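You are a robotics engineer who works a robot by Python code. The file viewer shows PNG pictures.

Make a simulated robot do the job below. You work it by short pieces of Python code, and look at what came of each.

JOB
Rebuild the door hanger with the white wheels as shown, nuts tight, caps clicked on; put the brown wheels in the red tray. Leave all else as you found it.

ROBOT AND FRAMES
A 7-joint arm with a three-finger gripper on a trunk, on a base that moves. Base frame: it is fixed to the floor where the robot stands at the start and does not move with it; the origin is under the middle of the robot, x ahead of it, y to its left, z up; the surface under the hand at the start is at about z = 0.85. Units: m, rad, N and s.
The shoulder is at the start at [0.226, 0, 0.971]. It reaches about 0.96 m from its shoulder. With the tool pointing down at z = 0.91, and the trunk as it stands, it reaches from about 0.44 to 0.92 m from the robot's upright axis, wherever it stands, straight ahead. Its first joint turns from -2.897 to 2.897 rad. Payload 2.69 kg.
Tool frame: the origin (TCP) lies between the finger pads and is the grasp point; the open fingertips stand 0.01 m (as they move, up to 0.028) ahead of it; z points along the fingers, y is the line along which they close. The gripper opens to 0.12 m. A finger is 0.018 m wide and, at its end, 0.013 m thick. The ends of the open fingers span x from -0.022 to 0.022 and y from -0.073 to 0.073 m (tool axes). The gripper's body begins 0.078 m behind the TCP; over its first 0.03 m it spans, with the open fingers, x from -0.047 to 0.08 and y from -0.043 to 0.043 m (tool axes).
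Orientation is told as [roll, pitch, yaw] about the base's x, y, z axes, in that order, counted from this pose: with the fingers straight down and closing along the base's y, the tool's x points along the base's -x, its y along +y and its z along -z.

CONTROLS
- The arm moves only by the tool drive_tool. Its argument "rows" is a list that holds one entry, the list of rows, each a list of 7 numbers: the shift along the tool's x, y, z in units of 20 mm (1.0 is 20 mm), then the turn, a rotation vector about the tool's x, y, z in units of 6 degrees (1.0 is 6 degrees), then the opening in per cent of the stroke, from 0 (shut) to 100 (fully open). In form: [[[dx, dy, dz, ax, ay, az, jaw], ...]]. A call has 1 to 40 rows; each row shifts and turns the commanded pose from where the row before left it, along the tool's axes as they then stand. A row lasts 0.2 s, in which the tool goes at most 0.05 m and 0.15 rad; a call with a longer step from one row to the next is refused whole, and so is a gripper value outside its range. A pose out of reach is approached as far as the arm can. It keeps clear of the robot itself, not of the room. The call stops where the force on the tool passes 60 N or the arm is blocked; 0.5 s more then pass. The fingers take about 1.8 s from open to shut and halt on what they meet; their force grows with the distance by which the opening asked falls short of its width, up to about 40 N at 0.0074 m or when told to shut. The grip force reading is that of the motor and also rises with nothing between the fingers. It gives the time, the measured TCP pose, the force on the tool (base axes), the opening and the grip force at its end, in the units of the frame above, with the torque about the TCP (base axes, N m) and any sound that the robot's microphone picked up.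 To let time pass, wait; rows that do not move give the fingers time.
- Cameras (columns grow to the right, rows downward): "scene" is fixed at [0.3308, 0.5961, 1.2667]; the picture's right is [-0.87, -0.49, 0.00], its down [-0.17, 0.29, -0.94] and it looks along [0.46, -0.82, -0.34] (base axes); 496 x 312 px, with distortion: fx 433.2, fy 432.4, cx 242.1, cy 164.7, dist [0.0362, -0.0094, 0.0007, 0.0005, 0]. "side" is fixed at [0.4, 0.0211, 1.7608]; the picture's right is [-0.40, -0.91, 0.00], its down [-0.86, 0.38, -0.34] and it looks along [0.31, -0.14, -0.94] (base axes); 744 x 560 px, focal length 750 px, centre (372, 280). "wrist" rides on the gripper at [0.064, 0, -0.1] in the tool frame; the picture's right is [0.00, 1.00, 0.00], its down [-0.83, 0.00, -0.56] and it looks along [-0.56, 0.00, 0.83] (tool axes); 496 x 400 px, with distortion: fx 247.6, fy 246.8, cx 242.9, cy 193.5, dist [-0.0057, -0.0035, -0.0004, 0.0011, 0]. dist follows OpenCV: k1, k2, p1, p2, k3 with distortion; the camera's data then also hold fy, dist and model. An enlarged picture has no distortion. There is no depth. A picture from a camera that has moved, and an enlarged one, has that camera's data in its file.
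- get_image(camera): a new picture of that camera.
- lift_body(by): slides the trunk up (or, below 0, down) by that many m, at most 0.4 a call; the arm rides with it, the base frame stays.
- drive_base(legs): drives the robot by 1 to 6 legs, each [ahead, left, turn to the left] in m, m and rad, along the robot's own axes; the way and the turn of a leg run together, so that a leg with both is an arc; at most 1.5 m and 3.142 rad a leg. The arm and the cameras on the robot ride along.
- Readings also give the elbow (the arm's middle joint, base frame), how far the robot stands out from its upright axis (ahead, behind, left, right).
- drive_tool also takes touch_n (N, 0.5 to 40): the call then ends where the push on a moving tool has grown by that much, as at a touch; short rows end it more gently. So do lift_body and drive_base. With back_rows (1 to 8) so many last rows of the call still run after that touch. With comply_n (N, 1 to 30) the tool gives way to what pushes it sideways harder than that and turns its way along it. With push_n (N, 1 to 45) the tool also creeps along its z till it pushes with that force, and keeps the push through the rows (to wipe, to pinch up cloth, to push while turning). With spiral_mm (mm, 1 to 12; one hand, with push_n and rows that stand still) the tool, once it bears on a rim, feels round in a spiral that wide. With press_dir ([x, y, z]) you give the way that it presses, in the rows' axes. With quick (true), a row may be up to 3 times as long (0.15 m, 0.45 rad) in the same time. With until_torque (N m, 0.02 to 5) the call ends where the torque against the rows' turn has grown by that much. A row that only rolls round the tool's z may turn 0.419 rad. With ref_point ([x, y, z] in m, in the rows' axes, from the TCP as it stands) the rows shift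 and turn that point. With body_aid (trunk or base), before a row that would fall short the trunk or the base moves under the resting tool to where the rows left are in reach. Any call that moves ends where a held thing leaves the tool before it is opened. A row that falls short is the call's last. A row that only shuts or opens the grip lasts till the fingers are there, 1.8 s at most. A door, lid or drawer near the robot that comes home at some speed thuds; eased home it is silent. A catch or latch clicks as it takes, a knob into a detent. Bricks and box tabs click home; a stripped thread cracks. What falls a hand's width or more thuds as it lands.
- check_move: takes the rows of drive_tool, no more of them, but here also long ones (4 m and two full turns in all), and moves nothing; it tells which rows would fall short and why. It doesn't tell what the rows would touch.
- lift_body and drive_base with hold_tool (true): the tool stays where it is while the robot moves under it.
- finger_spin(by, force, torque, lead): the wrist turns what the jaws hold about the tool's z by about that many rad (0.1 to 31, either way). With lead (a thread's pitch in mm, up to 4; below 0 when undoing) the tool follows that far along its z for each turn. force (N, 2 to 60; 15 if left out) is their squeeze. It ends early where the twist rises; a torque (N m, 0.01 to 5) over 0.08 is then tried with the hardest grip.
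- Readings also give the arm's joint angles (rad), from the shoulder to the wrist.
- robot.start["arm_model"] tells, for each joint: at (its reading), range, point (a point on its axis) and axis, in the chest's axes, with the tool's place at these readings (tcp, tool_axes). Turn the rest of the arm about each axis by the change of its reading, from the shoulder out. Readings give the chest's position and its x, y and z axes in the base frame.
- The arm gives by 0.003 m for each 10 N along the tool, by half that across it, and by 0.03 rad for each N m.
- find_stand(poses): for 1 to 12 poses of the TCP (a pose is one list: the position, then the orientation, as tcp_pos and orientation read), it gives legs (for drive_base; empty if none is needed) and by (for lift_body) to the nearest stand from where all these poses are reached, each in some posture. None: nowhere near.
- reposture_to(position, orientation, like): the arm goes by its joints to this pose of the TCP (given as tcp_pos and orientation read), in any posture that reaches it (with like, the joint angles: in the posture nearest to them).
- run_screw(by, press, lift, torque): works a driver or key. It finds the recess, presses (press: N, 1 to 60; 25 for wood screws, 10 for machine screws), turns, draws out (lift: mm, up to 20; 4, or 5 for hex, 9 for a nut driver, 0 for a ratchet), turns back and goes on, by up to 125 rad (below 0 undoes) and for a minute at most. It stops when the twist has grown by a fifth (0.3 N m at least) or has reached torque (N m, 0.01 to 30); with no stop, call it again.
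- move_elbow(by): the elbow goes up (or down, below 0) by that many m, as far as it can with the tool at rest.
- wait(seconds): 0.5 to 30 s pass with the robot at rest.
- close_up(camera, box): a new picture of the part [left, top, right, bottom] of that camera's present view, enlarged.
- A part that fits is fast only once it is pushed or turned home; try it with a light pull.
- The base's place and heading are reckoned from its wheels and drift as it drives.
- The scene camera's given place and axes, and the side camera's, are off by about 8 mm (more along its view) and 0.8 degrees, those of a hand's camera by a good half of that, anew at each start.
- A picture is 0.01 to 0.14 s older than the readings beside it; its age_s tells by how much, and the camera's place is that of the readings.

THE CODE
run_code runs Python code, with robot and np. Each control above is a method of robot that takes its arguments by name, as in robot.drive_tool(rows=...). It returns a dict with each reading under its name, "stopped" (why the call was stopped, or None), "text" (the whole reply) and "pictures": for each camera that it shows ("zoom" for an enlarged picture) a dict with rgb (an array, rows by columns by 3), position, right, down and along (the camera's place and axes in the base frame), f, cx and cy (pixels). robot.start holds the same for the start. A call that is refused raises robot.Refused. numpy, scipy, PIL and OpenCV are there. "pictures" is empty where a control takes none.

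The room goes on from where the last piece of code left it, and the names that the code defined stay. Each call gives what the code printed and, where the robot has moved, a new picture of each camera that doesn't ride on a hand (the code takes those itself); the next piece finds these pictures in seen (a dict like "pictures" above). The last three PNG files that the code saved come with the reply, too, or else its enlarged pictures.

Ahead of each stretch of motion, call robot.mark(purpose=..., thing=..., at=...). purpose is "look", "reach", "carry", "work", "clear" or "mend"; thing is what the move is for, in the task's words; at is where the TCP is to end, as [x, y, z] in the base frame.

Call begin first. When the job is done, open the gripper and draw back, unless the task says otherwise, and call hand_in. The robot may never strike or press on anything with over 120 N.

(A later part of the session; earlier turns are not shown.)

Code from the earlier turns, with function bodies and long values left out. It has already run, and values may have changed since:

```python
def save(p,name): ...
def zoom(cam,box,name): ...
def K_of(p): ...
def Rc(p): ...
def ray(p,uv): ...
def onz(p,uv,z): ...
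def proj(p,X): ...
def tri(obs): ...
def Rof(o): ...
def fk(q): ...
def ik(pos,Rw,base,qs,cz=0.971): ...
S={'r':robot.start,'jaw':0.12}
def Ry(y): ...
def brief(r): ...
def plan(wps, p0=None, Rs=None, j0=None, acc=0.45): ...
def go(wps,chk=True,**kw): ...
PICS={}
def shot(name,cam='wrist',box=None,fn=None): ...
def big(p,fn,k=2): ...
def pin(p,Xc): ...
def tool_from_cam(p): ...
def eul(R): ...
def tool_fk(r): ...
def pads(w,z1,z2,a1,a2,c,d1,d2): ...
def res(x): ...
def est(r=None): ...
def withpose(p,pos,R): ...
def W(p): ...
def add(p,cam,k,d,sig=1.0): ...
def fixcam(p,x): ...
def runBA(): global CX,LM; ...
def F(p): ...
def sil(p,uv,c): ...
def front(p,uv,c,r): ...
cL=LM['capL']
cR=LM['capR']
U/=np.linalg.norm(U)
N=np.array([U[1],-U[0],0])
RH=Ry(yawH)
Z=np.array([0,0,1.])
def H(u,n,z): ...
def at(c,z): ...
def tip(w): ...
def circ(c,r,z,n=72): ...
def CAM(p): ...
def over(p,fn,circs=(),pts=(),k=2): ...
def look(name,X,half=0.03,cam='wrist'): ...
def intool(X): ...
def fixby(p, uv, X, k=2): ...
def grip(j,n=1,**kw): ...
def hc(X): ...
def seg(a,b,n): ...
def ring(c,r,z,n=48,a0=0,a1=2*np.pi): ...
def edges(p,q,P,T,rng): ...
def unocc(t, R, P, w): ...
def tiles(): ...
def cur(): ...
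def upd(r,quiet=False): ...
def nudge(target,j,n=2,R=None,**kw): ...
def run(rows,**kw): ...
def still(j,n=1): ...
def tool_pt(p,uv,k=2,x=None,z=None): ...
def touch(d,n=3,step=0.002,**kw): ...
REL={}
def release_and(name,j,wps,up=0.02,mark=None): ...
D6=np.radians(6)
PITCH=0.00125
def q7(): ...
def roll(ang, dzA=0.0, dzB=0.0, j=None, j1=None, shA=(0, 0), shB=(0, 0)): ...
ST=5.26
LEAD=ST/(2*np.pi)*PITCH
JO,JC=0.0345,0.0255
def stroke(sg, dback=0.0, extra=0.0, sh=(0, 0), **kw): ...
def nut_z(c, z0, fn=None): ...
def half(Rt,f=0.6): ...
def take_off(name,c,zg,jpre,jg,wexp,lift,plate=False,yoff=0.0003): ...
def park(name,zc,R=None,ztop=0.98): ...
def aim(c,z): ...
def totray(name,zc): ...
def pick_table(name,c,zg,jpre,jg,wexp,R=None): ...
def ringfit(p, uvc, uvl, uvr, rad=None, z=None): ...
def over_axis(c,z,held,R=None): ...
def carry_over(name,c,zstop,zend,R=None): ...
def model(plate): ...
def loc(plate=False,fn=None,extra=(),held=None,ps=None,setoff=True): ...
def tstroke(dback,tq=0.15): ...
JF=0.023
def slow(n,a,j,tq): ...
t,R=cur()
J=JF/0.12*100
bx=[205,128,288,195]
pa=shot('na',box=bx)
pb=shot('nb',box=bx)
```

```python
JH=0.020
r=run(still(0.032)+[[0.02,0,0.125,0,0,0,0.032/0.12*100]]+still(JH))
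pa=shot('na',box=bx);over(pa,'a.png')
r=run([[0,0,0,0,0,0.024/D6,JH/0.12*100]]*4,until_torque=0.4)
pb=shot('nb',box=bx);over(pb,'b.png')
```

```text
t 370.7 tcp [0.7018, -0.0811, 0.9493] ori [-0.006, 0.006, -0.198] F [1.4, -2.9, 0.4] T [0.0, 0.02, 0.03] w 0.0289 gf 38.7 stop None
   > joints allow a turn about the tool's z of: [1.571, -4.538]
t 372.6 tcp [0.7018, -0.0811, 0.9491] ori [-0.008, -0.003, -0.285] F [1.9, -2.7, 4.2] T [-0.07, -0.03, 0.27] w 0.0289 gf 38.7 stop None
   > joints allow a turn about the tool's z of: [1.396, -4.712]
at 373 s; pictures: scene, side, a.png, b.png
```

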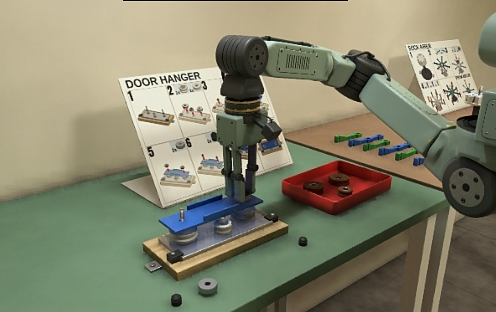

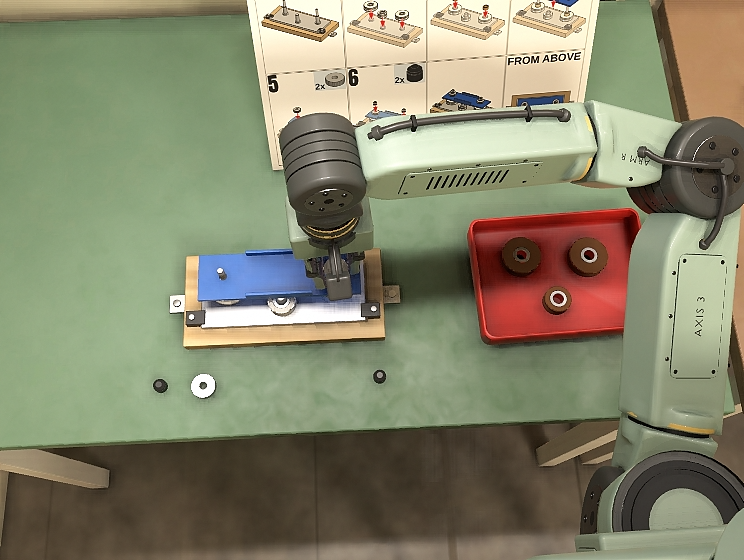

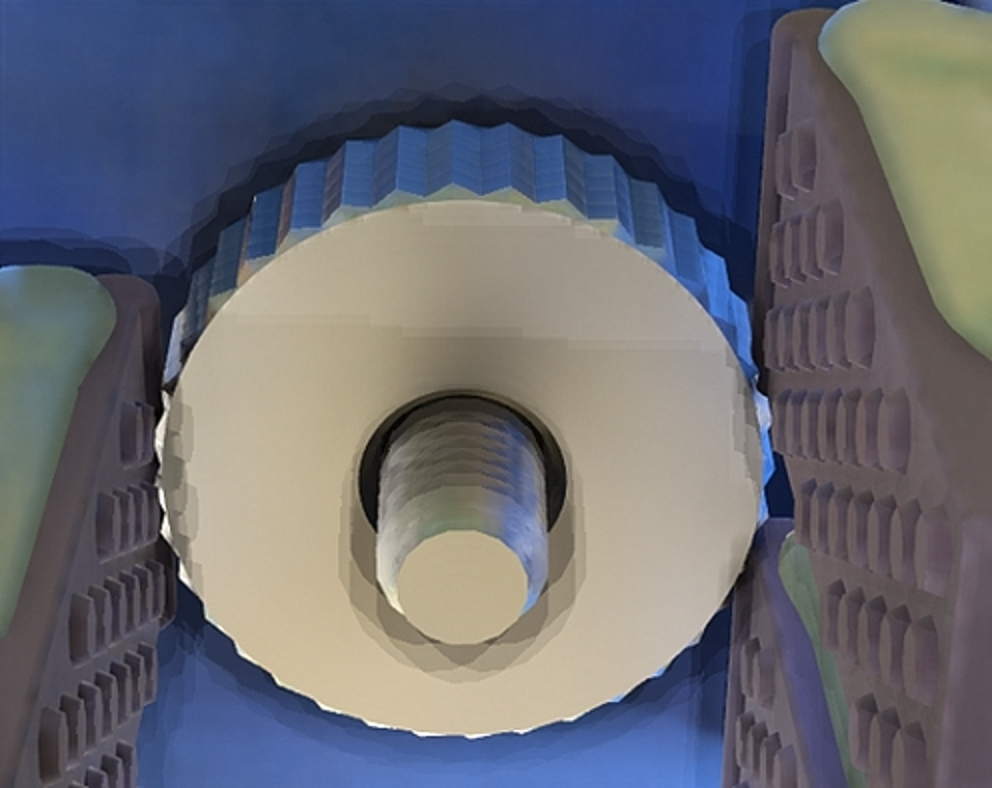

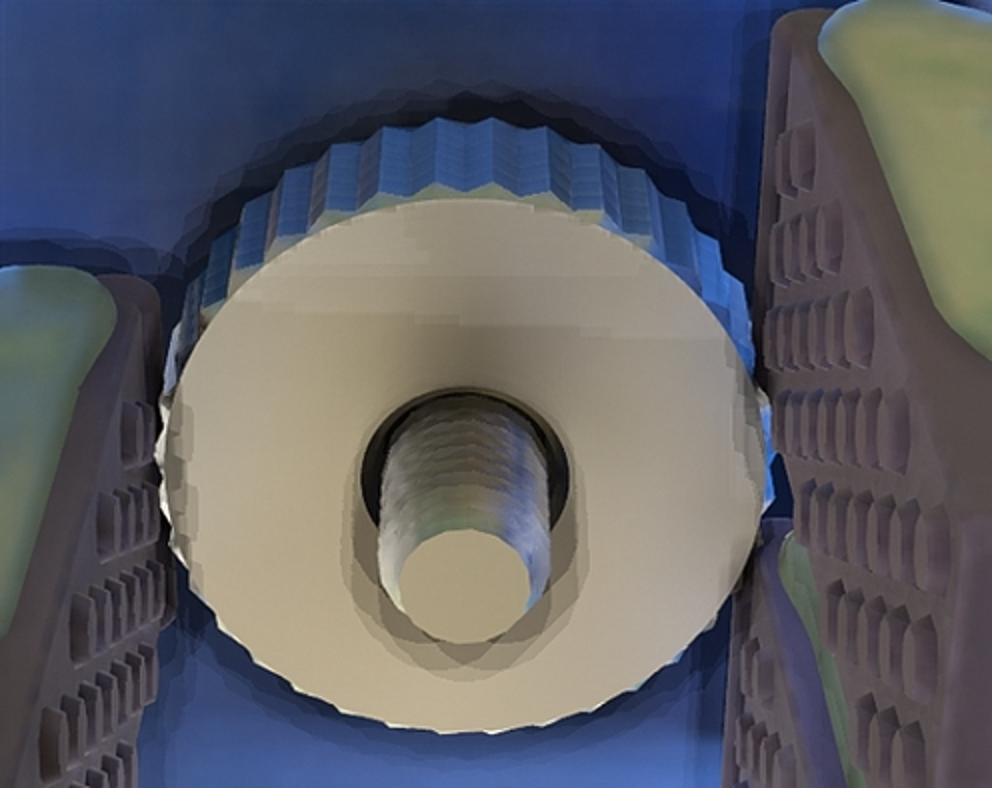

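```python
c=REL['nutL'][0];yq=2.3;y=S['r']['orientation'][2]
r=release_and('right nut',0.036,lambda t:[dict(p=at(t,0.985),R=Ry(y+0.15),b=0.012),dict(p=at(c,0.975),R=Ry(yq-0.5),j=0.044,b=0.04),dict(p=at(c,0.908),R=Ry(yq),j=0.043,v=0.15)],mark=dict(purpose='reach',thing='left nut',at=at(c,0.882).tolist()))
p=look('x',at(c,0.863),half=0.03);over(p,'a.png',[(c,0.0141,0.863),(c,0.0049,0.863)]);print(intool(c))
```

```text
t 373.6 tcp [0.7009, -0.0804, 0.9482] ori [0.0, 0.004, -0.297] F [0.3, 0.4, -0.1] T [0.01, 0.01, 0.0] w 0.0355 gf 0.1 stop None
   > mean force: [0.32, -0.86, 0.83]
   > joints allow a turn about the tool's z of: [1.396, -4.712]
t 378.3 tcp [0.6499, 0.1176, 0.9058] ori [0.006, 0.001, 2.306] F [0.3, -0.3, 0.0] T [0.04, 0.0, 0.01] w 0.0438 gf 0.0 stop None
   > joints allow a turn about the tool's z of: [3.665, -2.269]
[-0.0002 -0.0023  0.0235]
at 378 s; pictures: scene, side, a.png
```

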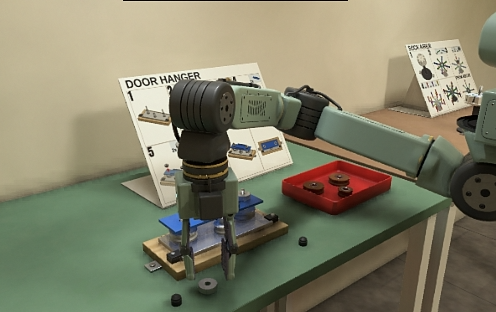

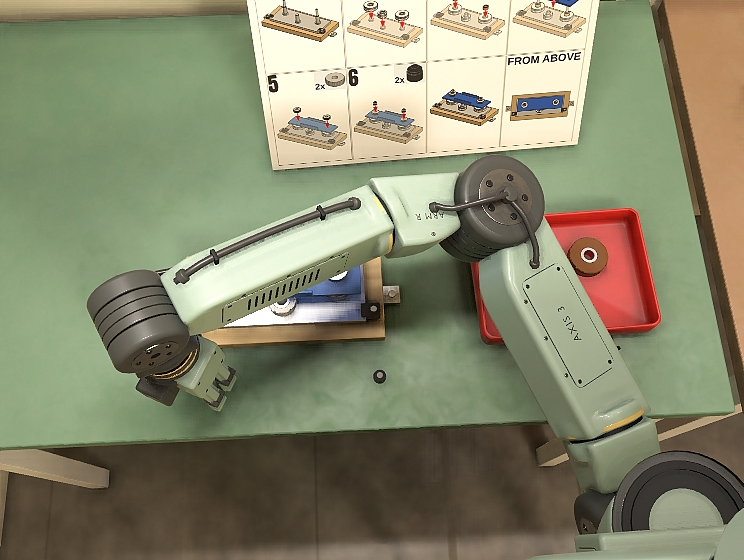

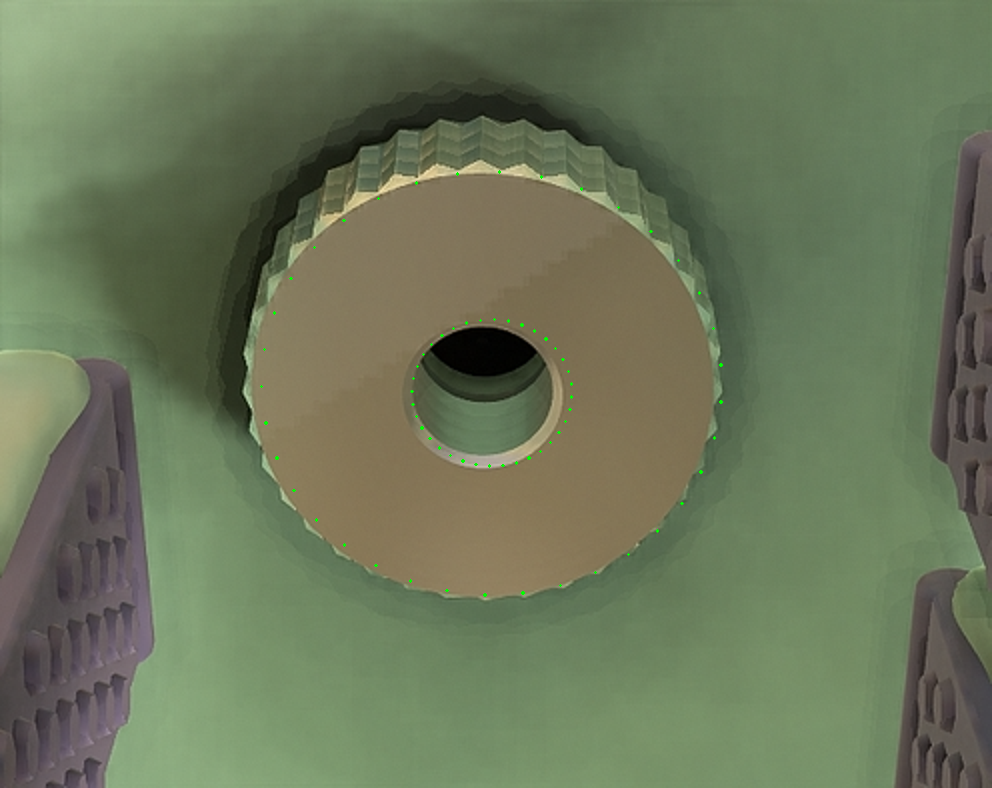

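```python
c=onz(W(PICS['x']),(241.7,198),0.863)
ok=pick_table('left nut',c,0.882,0.036,0.024,0.029,R=Ry(yq));print(ok);assert ok
zg=S['r']['tcp_pos'][2];yT=3.93
robot.mark(purpose='carry',thing='left nut onto its stud',at=at(cL,0.951).tolist())
t,R=cur();tg=np.array([0.7520,0.0462,0])
r=go([dict(p=at(t,0.995),R=Ry(yq+0.7),b=0.05),dict(p=at(tg,0.998),R=Ry(yT-0.1),b=0.018),dict(p=at(tg,0.977),R=Ry(yT),v=0.06)]);print(r['joint angles'])
loc(True,held=(0.017,0.025),extra=[ring(cR,0.003,0.9367,16),ring(cR,0.0141,0.9266,40)])
t,R=cur();held=np.array([0,0.0003,zg+0.0007-0.863]);hw=t+R@held;print('stud in tool',intool(at(cL,0.9367)),held)
p=look('x',at(cL,0.95),half=0.03);over(p,'a.png',[(hw,0.0049,hw[2]),(hw,0.0141,hw[2]),(cL,0.0038,0.9137)])
p=look('xs',at(cL,0.94),cam='scene');over(p,'b.png',[(cL,0.0146,hw[2])])
p=look('xd',at(cL,0.94),cam='side');over(p,'c.png',[(cL,0.0146,hw[2]),(cL,0.0049,hw[2])],k=1)
```

```text
t 380.3 tcp [0.6536, 0.1199, 0.8809] ori [-0.001, -0.001, 2.304] F [-0.4, -0.7, 0.0] T [-0.04, 0.01, -0.01] w 0.0292 gf 23.4 stop None
   > joints allow a turn about the tool's z of: [3.665, -2.269]
True
t 383.7 tcp [0.7495, 0.0466, 0.9745] ori [0.003, -0.003, -2.357] F [0.2, 0.0, 0.1] T [0.02, -0.02, 0.02] w 0.0292 gf 23.1 stop None
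   > joints allow a turn about the tool's z of: [5.585, -0.349]
[-0.188, 1.864, -1.269, 1.426, 1.833, -1.904, -2.583]
loc d(u,n,z)mm [-2.58  0.11  0.87] rot [-0.0002  0.0007 -0.0004] n 111 inl 97
  tcp(u,n,z) [ 0.066  -0.0024  0.9756] ori [ 0.002  -0.0039 -1.9788]
stud in tool [0.002  0.0018 0.0389] [0.     0.0003 0.0186]
at 384 s; pictures: scene, side, a.png, b.png, c.png
```

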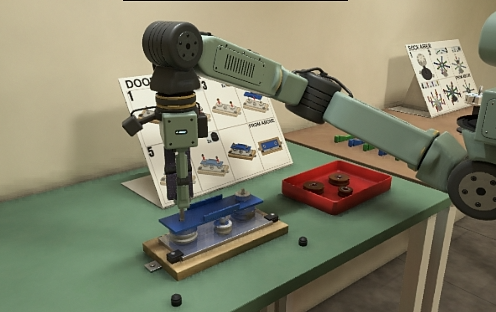

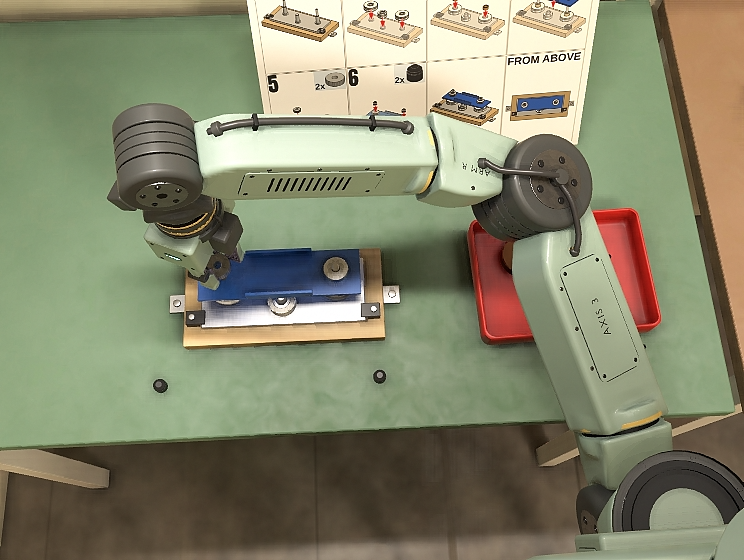

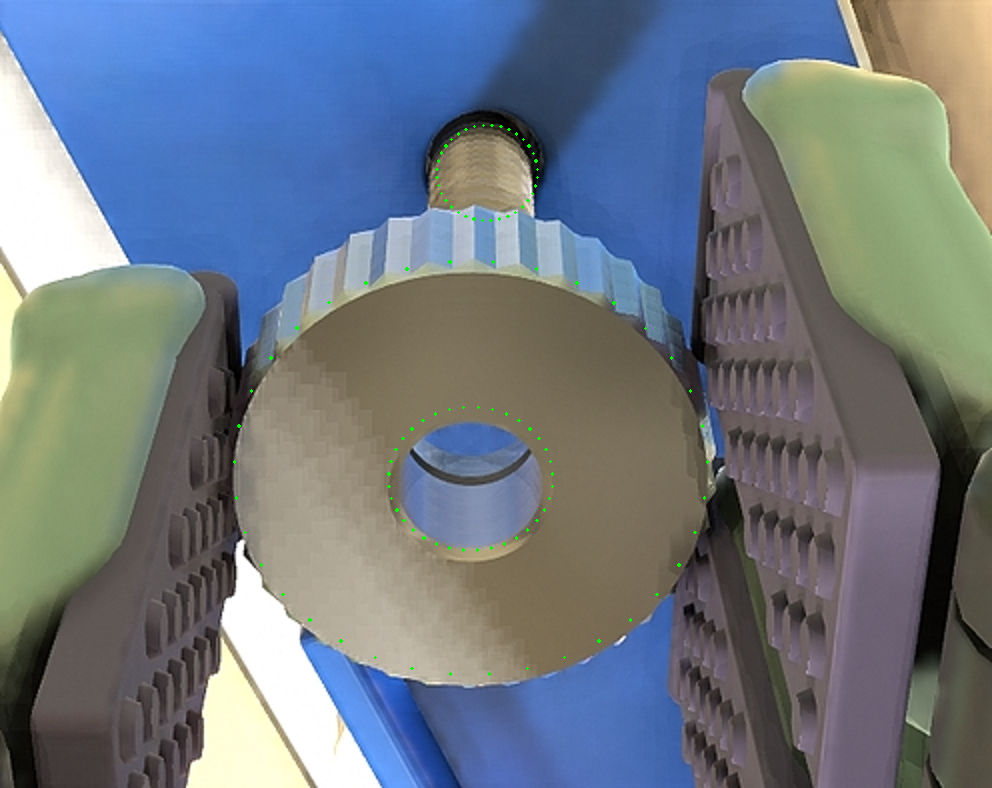

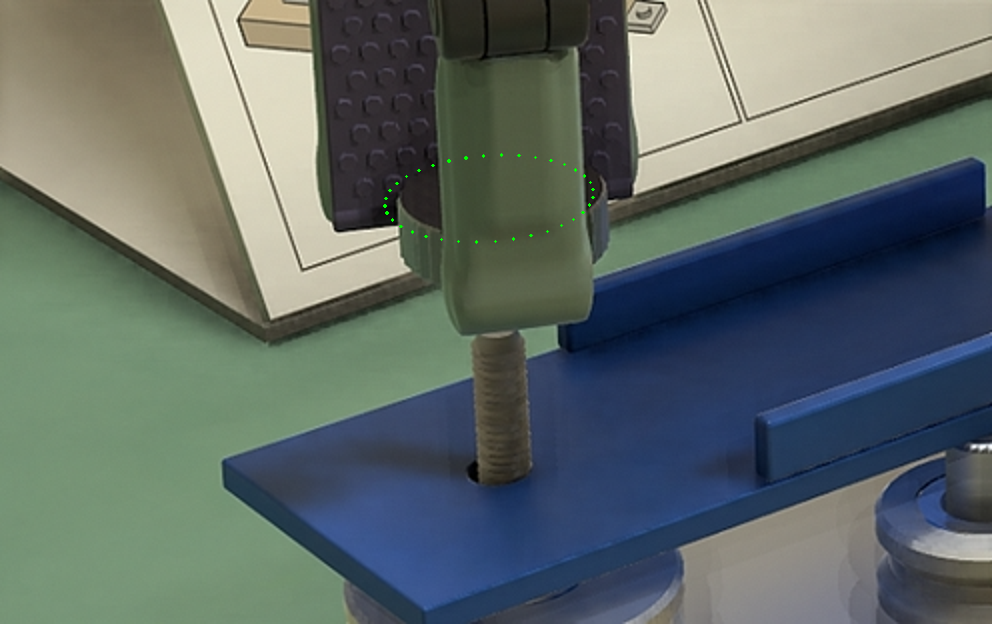

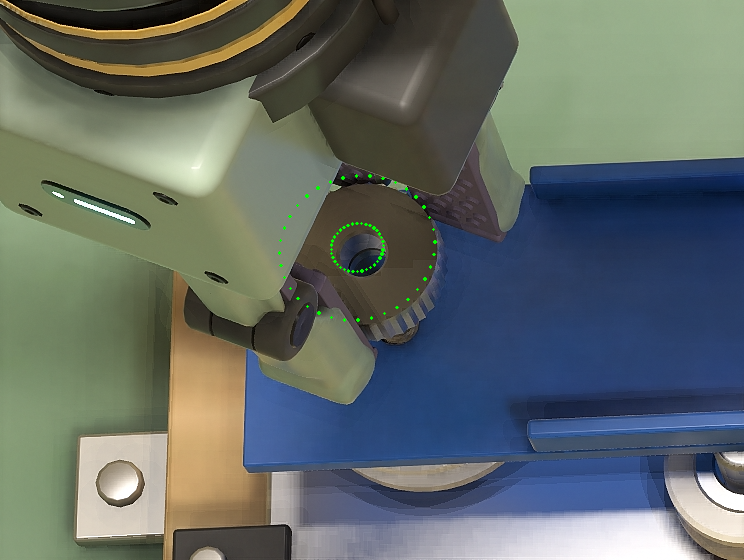

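```python
t,R=cur();d=U*0.0013+N*0.0016
r=go([dict(p=t+d-Z*0.003,v=0.012),dict(p=t+d-Z*0.012,v=0.01),dict(p=t+d-Z*0.021,v=0.018),dict(p=t+d-Z*0.032,v=0.01)],touch_n=5)
nut_z(cL,0.9312,'b.png');p=look('x',at(cL,0.93));over(p,'a.png')
```

```text
t 387.4 tcp [0.7522, 0.0466, 0.9483] ori [0.003, -0.003, -2.359] F [0.3, -1.5, 0.1] T [0.02, 0.0, -0.06] w 0.0292 gf 23.4 stop stopped in row 15: the force on the tool changed by as much as was asked; the commanded pose now lies on the row's line, as far along as the tool got
   > joints allow a turn about the tool's z of: [5.585, -0.349]
   > stopped in row 15: the force on the tool changed by as much as was asked; the commanded pose now lies on the row's line, as far along as the tool got
at 387 s; pictures: scene, side, b.png, a.png
```

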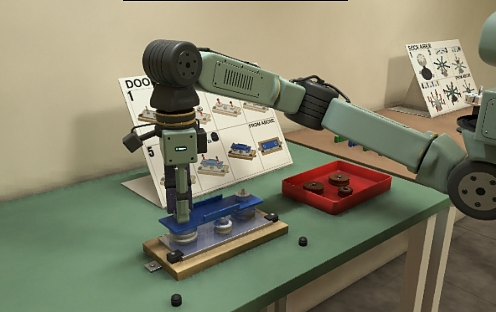

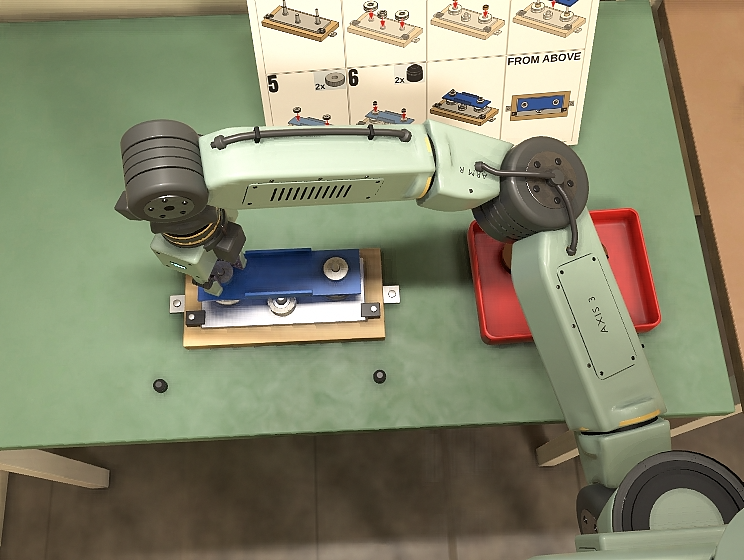

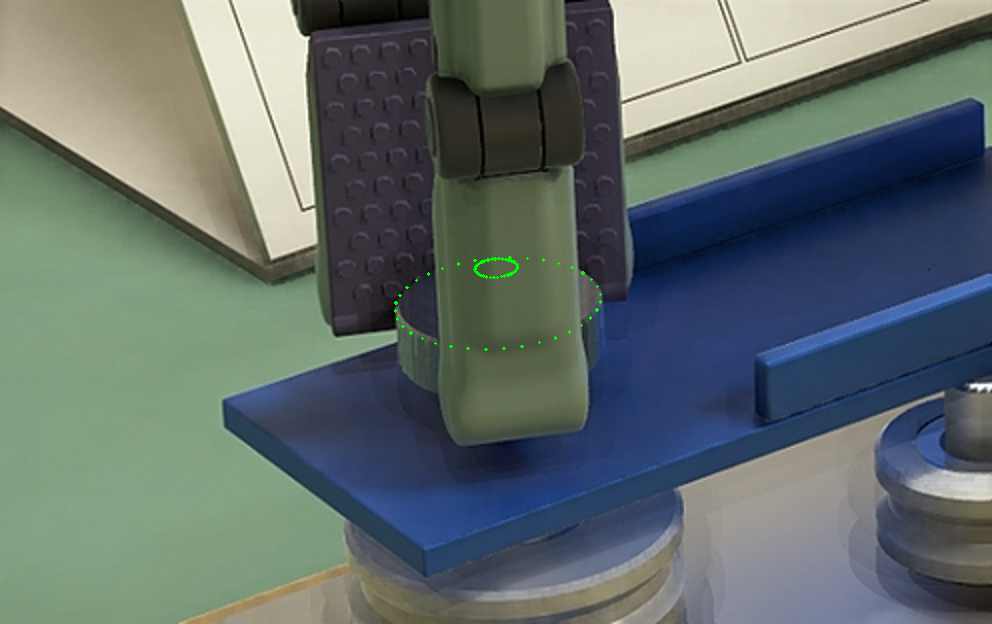

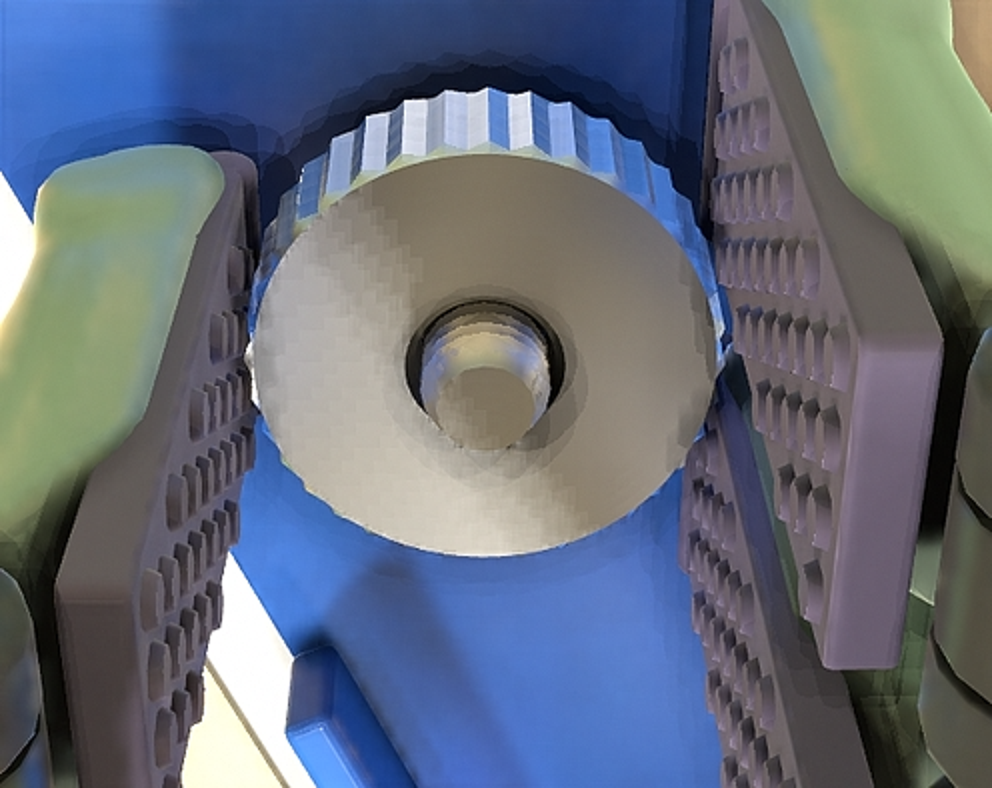

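```python
robot.mark(purpose='work',thing='left nut: screw tight',at=at(cL,0.949).tolist())
r=run(roll(ST,-LEAD/2-0.0004,-LEAD/2-0.0003,JC),until_torque=0.2);print(r['joint angles'])
zn=0.9311-LEAD;nut_z(cL,zn,'a.png')
if not r['stopped'] and np.linalg.norm(r['contact_force'])<12:
    for k in range(3):
        r=tstroke(LEAD+(0.003 if k==0 else -0.0002),0.13);zn-=LEAD
        if r['stopped'] or np.linalg.norm(r['contact_force'])>12: break
nut_z(cL,zn,'b.png');print(zn)
```

```text
t 390.7 tcp [0.7523, 0.0459, 0.9477] ori [-0.005, -0.004, -1.34] F [-2.3, -2.7, 0.4] T [-0.08, 0.17, 0.03] w 0.0287 gf 16.7 stop None
   > joints allow a turn about the tool's z of: [0.349, -5.585]
[-0.141, 1.977, -1.457, 1.47, 1.97, -1.719, 2.642]
t 398.2 tcp [0.7534, 0.0462, 0.9497] F0 [-0.2, 0.1, 0.5] F [-4.8, -0.8, 0.2] T [-0.01, 0.0, 0.03] w 0.0293 q7 -2.587 2.62 None []
t 405.7 tcp [0.7522, 0.0466, 0.9487] F0 [-5.3, 0.6, 0.6] F [-4.2, -3.1, 1.4] T [-0.14, 0.16, 0.03] w 0.0293 q7 -2.585 2.63 None []
t 413.6 tcp [0.7524, 0.0451, 0.9487] F0 [0.1, 0.4, 0.6] F [-1.9, -2.7, 2.5] T [-0.06, 0.16, 0.01] w 0.0293 q7 -2.592 2.635 None []
0.9269142249966833
at 414 s; pictures: scene, side, a.png, b.png
```

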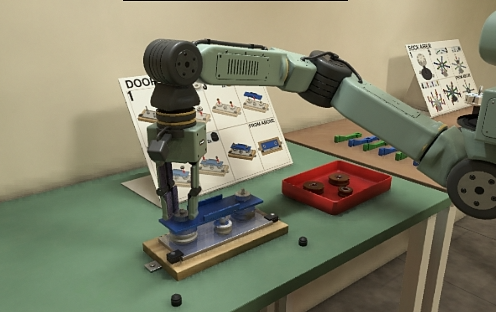

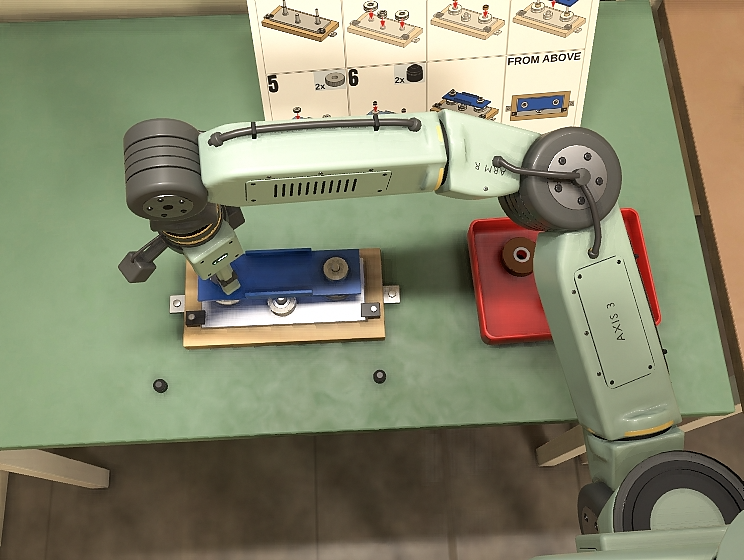

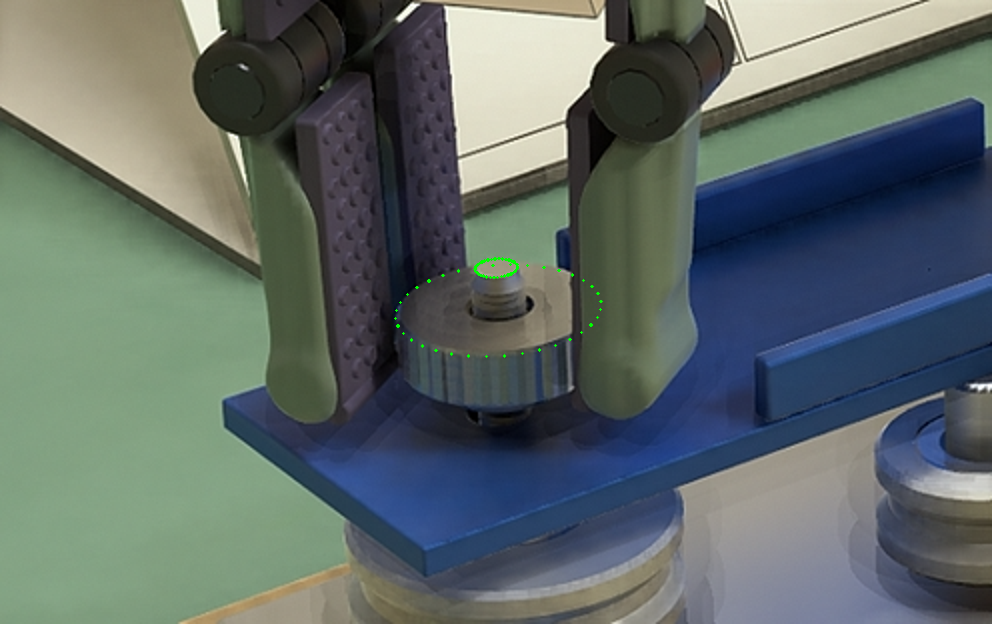

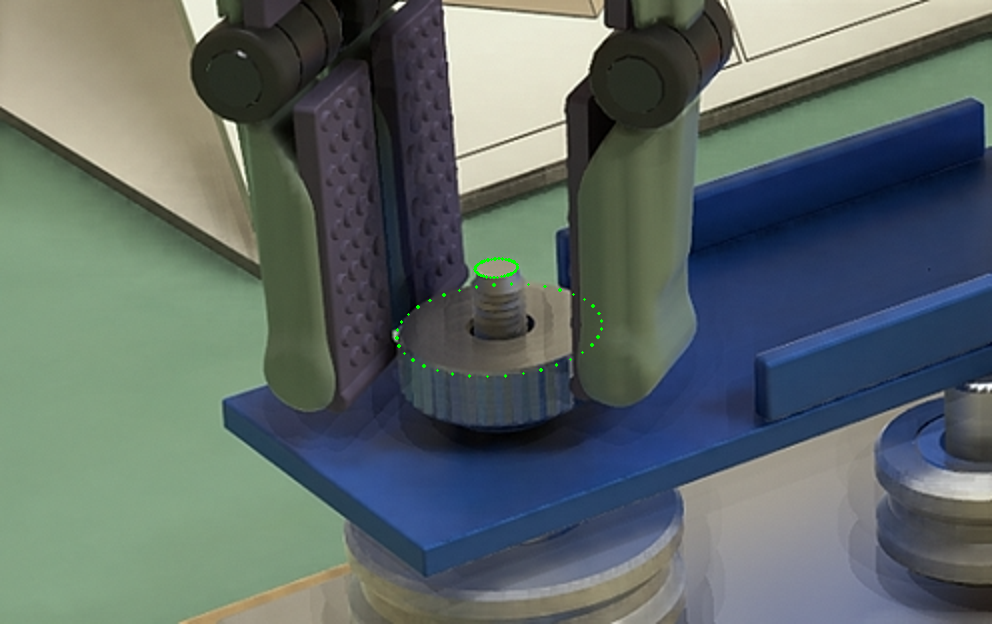

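```python
t,R=cur()
r=run(still(JO)+roll(-ST,LEAD,-0.0012,JO,shA=(R.T@np.array([-0.0004,-0.0003,0]))[:2])+still(JH));print(q7())
rows=roll(2.35,-0.00025,-0.00025,JH)+[[0,0,float(0.12/(2*np.pi)*PITCH/0.02),0,0,0.12/D6,JH/0.12*100]]*24
r=run(rows,until_torque=0.2);print(q7())
nut_z(cL,0.9266,'b.png');pa=shot('na',box=bx);over(pa,'a.png')
```

```text
t 418.8 tcp [0.7534, 0.0474, 0.95] ori [0.003, -0.002, -2.356] F [-0.6, 1.1, -0.1] T [-0.03, 0.0, -0.05] w 0.0293 gf 38.3 stop None
   > joints allow a turn about the tool's z of: [5.585, -0.349]
-2.587
t 424.6 tcp [0.7502, 0.046, 0.9498] ori [-0.006, 0.004, -0.579] F [-0.2, 0.8, 0.1] T [0.02, -0.01, -0.19] w 0.0293 gf 37.9 stop stopped in row 26: the torque grew by the amount asked; the commanded pose is now the measured one
   > joints allow a turn about the tool's z of: [1.222, -4.887]
   > stopped in row 26: the torque grew by the amount asked; the commanded pose is now the measured one
1.89
at 425 s; pictures: scene, side, b.png, a.png
```

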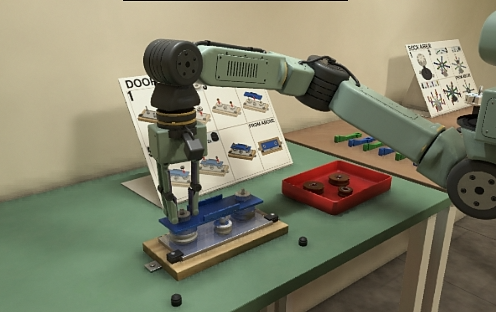

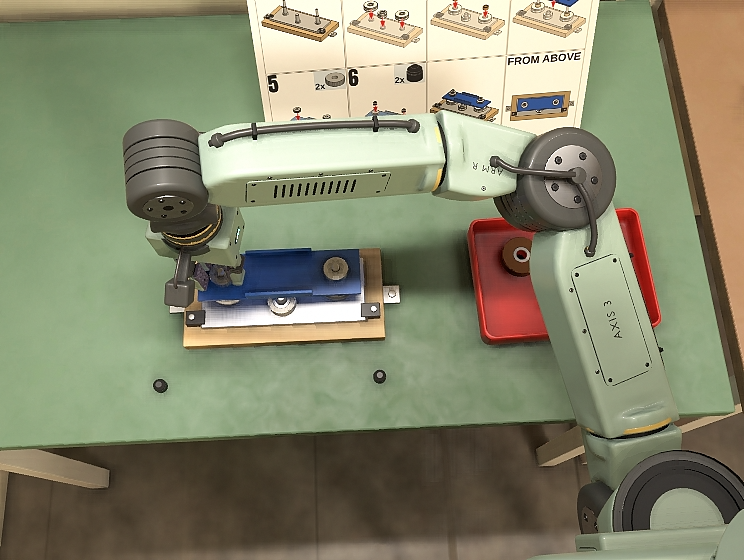

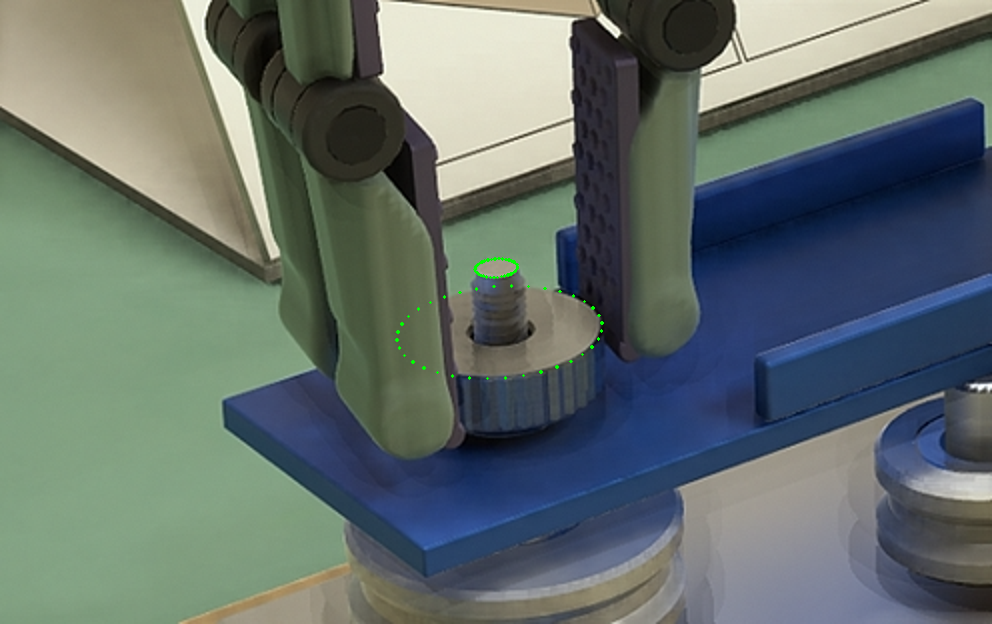

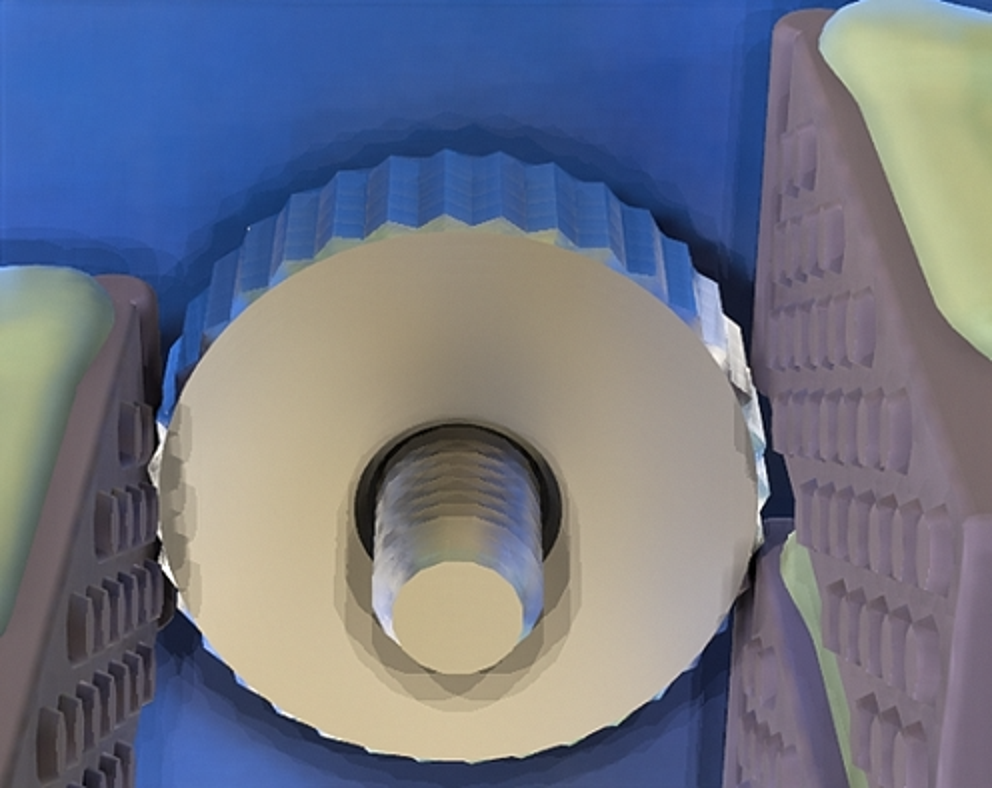

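```python
r=run([[0,0,0,0,0,0.03/D6,JH/0.12*100]]*4)
pa=shot('na',box=bx);over(pa,'a.png')
r=run([[0,0,0,0,0,0.024/D6,JH/0.12*100]]*4)
pb=shot('nb',box=bx);over(pb,'b.png')
```

```text
t 425.6 tcp [0.7503, 0.046, 0.9497] ori [-0.004, 0.003, -0.679] F [-1.9, 1.3, 2.4] T [-0.03, 0.03, 0.37] w 0.0288 gf 38.4 stop None
   > joints allow a turn about the tool's z of: [1.047, -5.061]
t 426.6 tcp [0.7504, 0.0461, 0.9497] ori [-0.002, 0.002, -0.773] F [-0.3, 0.6, 3.5] T [-0.01, 0.0, 0.49] w 0.0291 gf 39.3 stop None
   > joints allow a turn about the tool's z of: [0.873, -5.061]
at 427 s; pictures: scene, side, a.png, b.png
```

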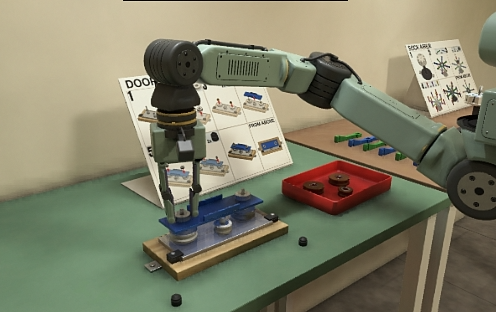

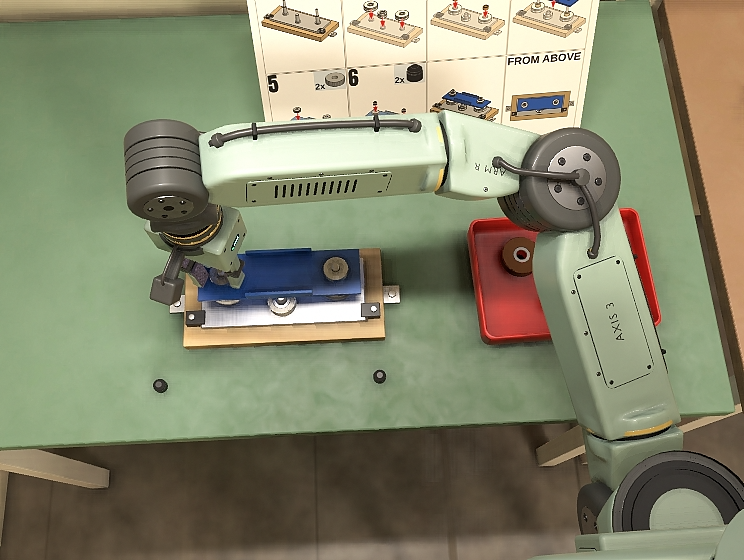

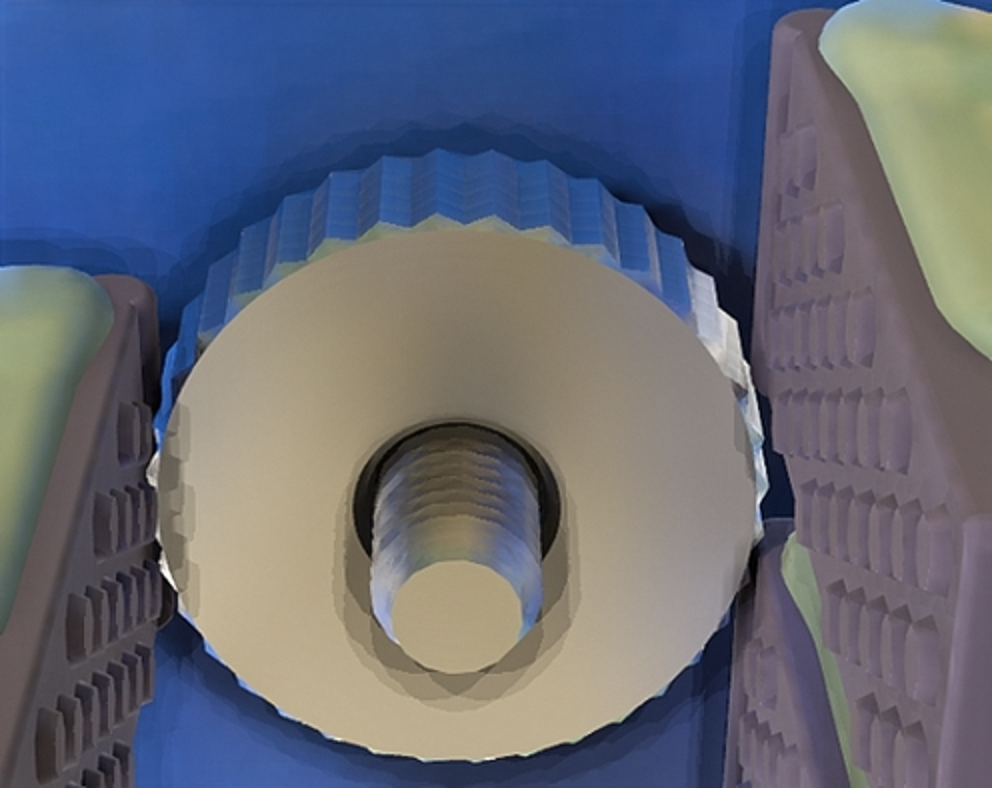

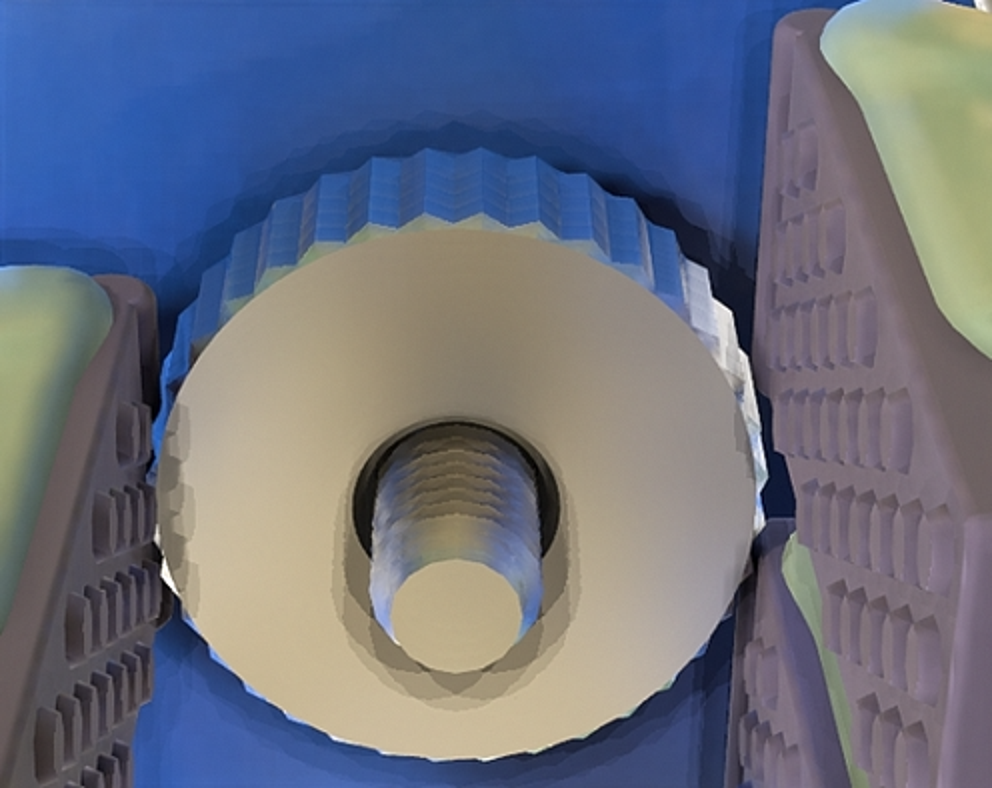

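```python
r=release_and('left nut',0.035,lambda t:[dict(p=at(t,0.982),b=0.008),dict(p=aim(cR,0.982),R=RH,j=0.038,b=0.012),dict(p=aim(cR,0.966),v=0.08)],mark=dict(purpose='reach',thing='right nut',at=at(cR,0.946).tolist()))
loc(True);print(intool(cR))
p=look('x',at(cR,0.93));over(p,'a.png',[(cR,0.0146,0.9266),(cR,0.003,0.9367)])
```

```text
t 427.1 tcp [0.7515, 0.0456, 0.9487] ori [-0.002, 0.001, -0.792] F [0.1, 0.0, -0.1] T [0.04, 0.01, 0.01] w 0.0354 gf 0.1 stop None
   > mean force: [0.0, 0.3, 1.42]
   > joints allow a turn about the tool's z of: [0.873, -5.061]
t 428.9 tcp [0.7024, -0.0796, 0.9682] ori [0.001, 0.003, -0.379] F [-0.4, -0.1, -0.3] T [0.02, -0.01, 0.03] w 0.0371 gf 0.1 stop None
   > joints allow a turn about the tool's z of: [1.396, -4.712]
loc d(u,n,z)mm [-0.26  1.05 -0.62] rot [-0.0006 -0.0002  0.0002] n 201 inl 163
  tcp(u,n,z) [-0.0667  0.0009  0.9679] ori [0.0008 0.0035 0.0008]
[ 0.0008 -0.0003  0.0261]
at 429 s; pictures: scene, side, a.png
```

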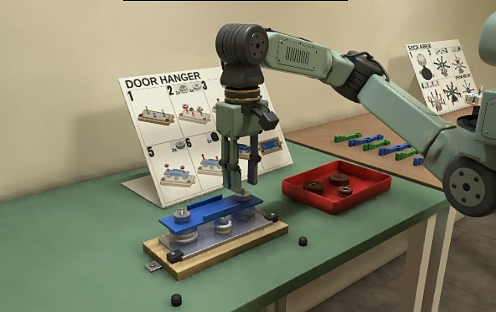

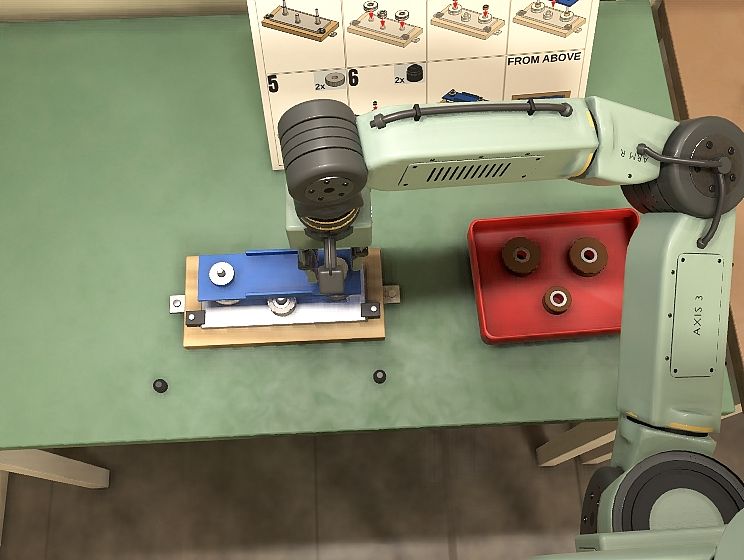

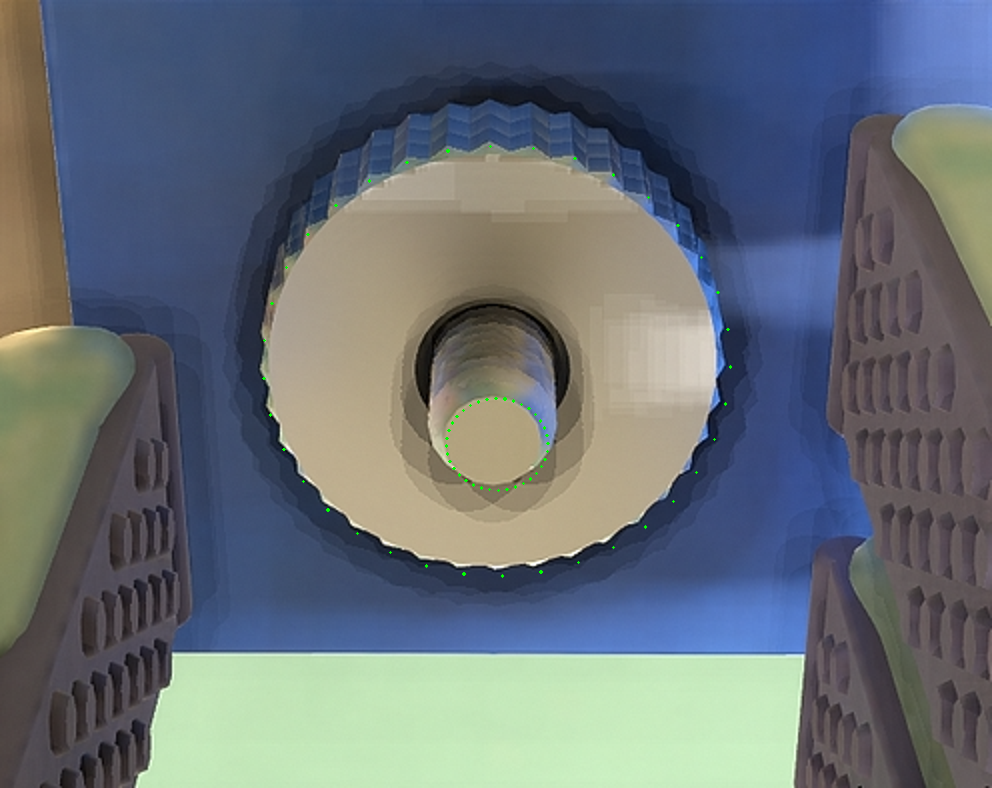

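```python
rows,_=plan([dict(p=at(cR,0.9455)-U*0.0005-N*0.0002,R=RH,j=0.0345,v=0.05)])
r=run(rows+still(JH))
robot.mark(purpose='work',thing='right nut: snug tight',at=at(cR,0.946).tolist())
pa=shot('na',box=bx);over(pa,'a.png')
for k in range(3):
    r=run([[0,0,0,0,0,0.025/D6,JH/0.12*100]]*2)
    if r['ft_torque'][2]>0.40: break
pb=shot('nb',box=bx);over(pb,'b.png')
```

```text
t 431.0 tcp [0.7007, -0.0807, 0.9456] ori [-0.006, 0.001, -0.376] F [-0.1, 0.4, 0.6] T [0.05, -0.06, 0.05] w 0.0293 gf 38.8 stop None
   > joints allow a turn about the tool's z of: [1.396, -4.712]
t 431.8 tcp [0.7012, -0.0809, 0.9456] ori [-0.004, -0.002, -0.427] F [0.7, -0.8, 3.8] T [-0.04, -0.01, 0.18] w 0.0293 gf 38.7 stop None
   > joints allow a turn about the tool's z of: [1.222, -4.887]
t 432.4 tcp [0.7004, -0.0808, 0.9443] ori [-0.006, -0.003, -0.47] F [2.3, 0.2, 3.1] T [-0.02, -0.02, 0.29] w 0.0293 gf 38.2 stop None
   > joints allow a turn about the tool's z of: [1.222, -4.887]
t 433.0 tcp [0.7004, -0.0807, 0.9442] ori [0.001, -0.002, -0.516] F [1.7, -2.1, 2.9] T [-0.07, -0.03, 0.29] w 0.0293 gf 38.2 stop None
   > joints allow a turn about the tool's z of: [1.222, -4.887]
at 433 s; pictures: scene, side, a.png, b.png
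```

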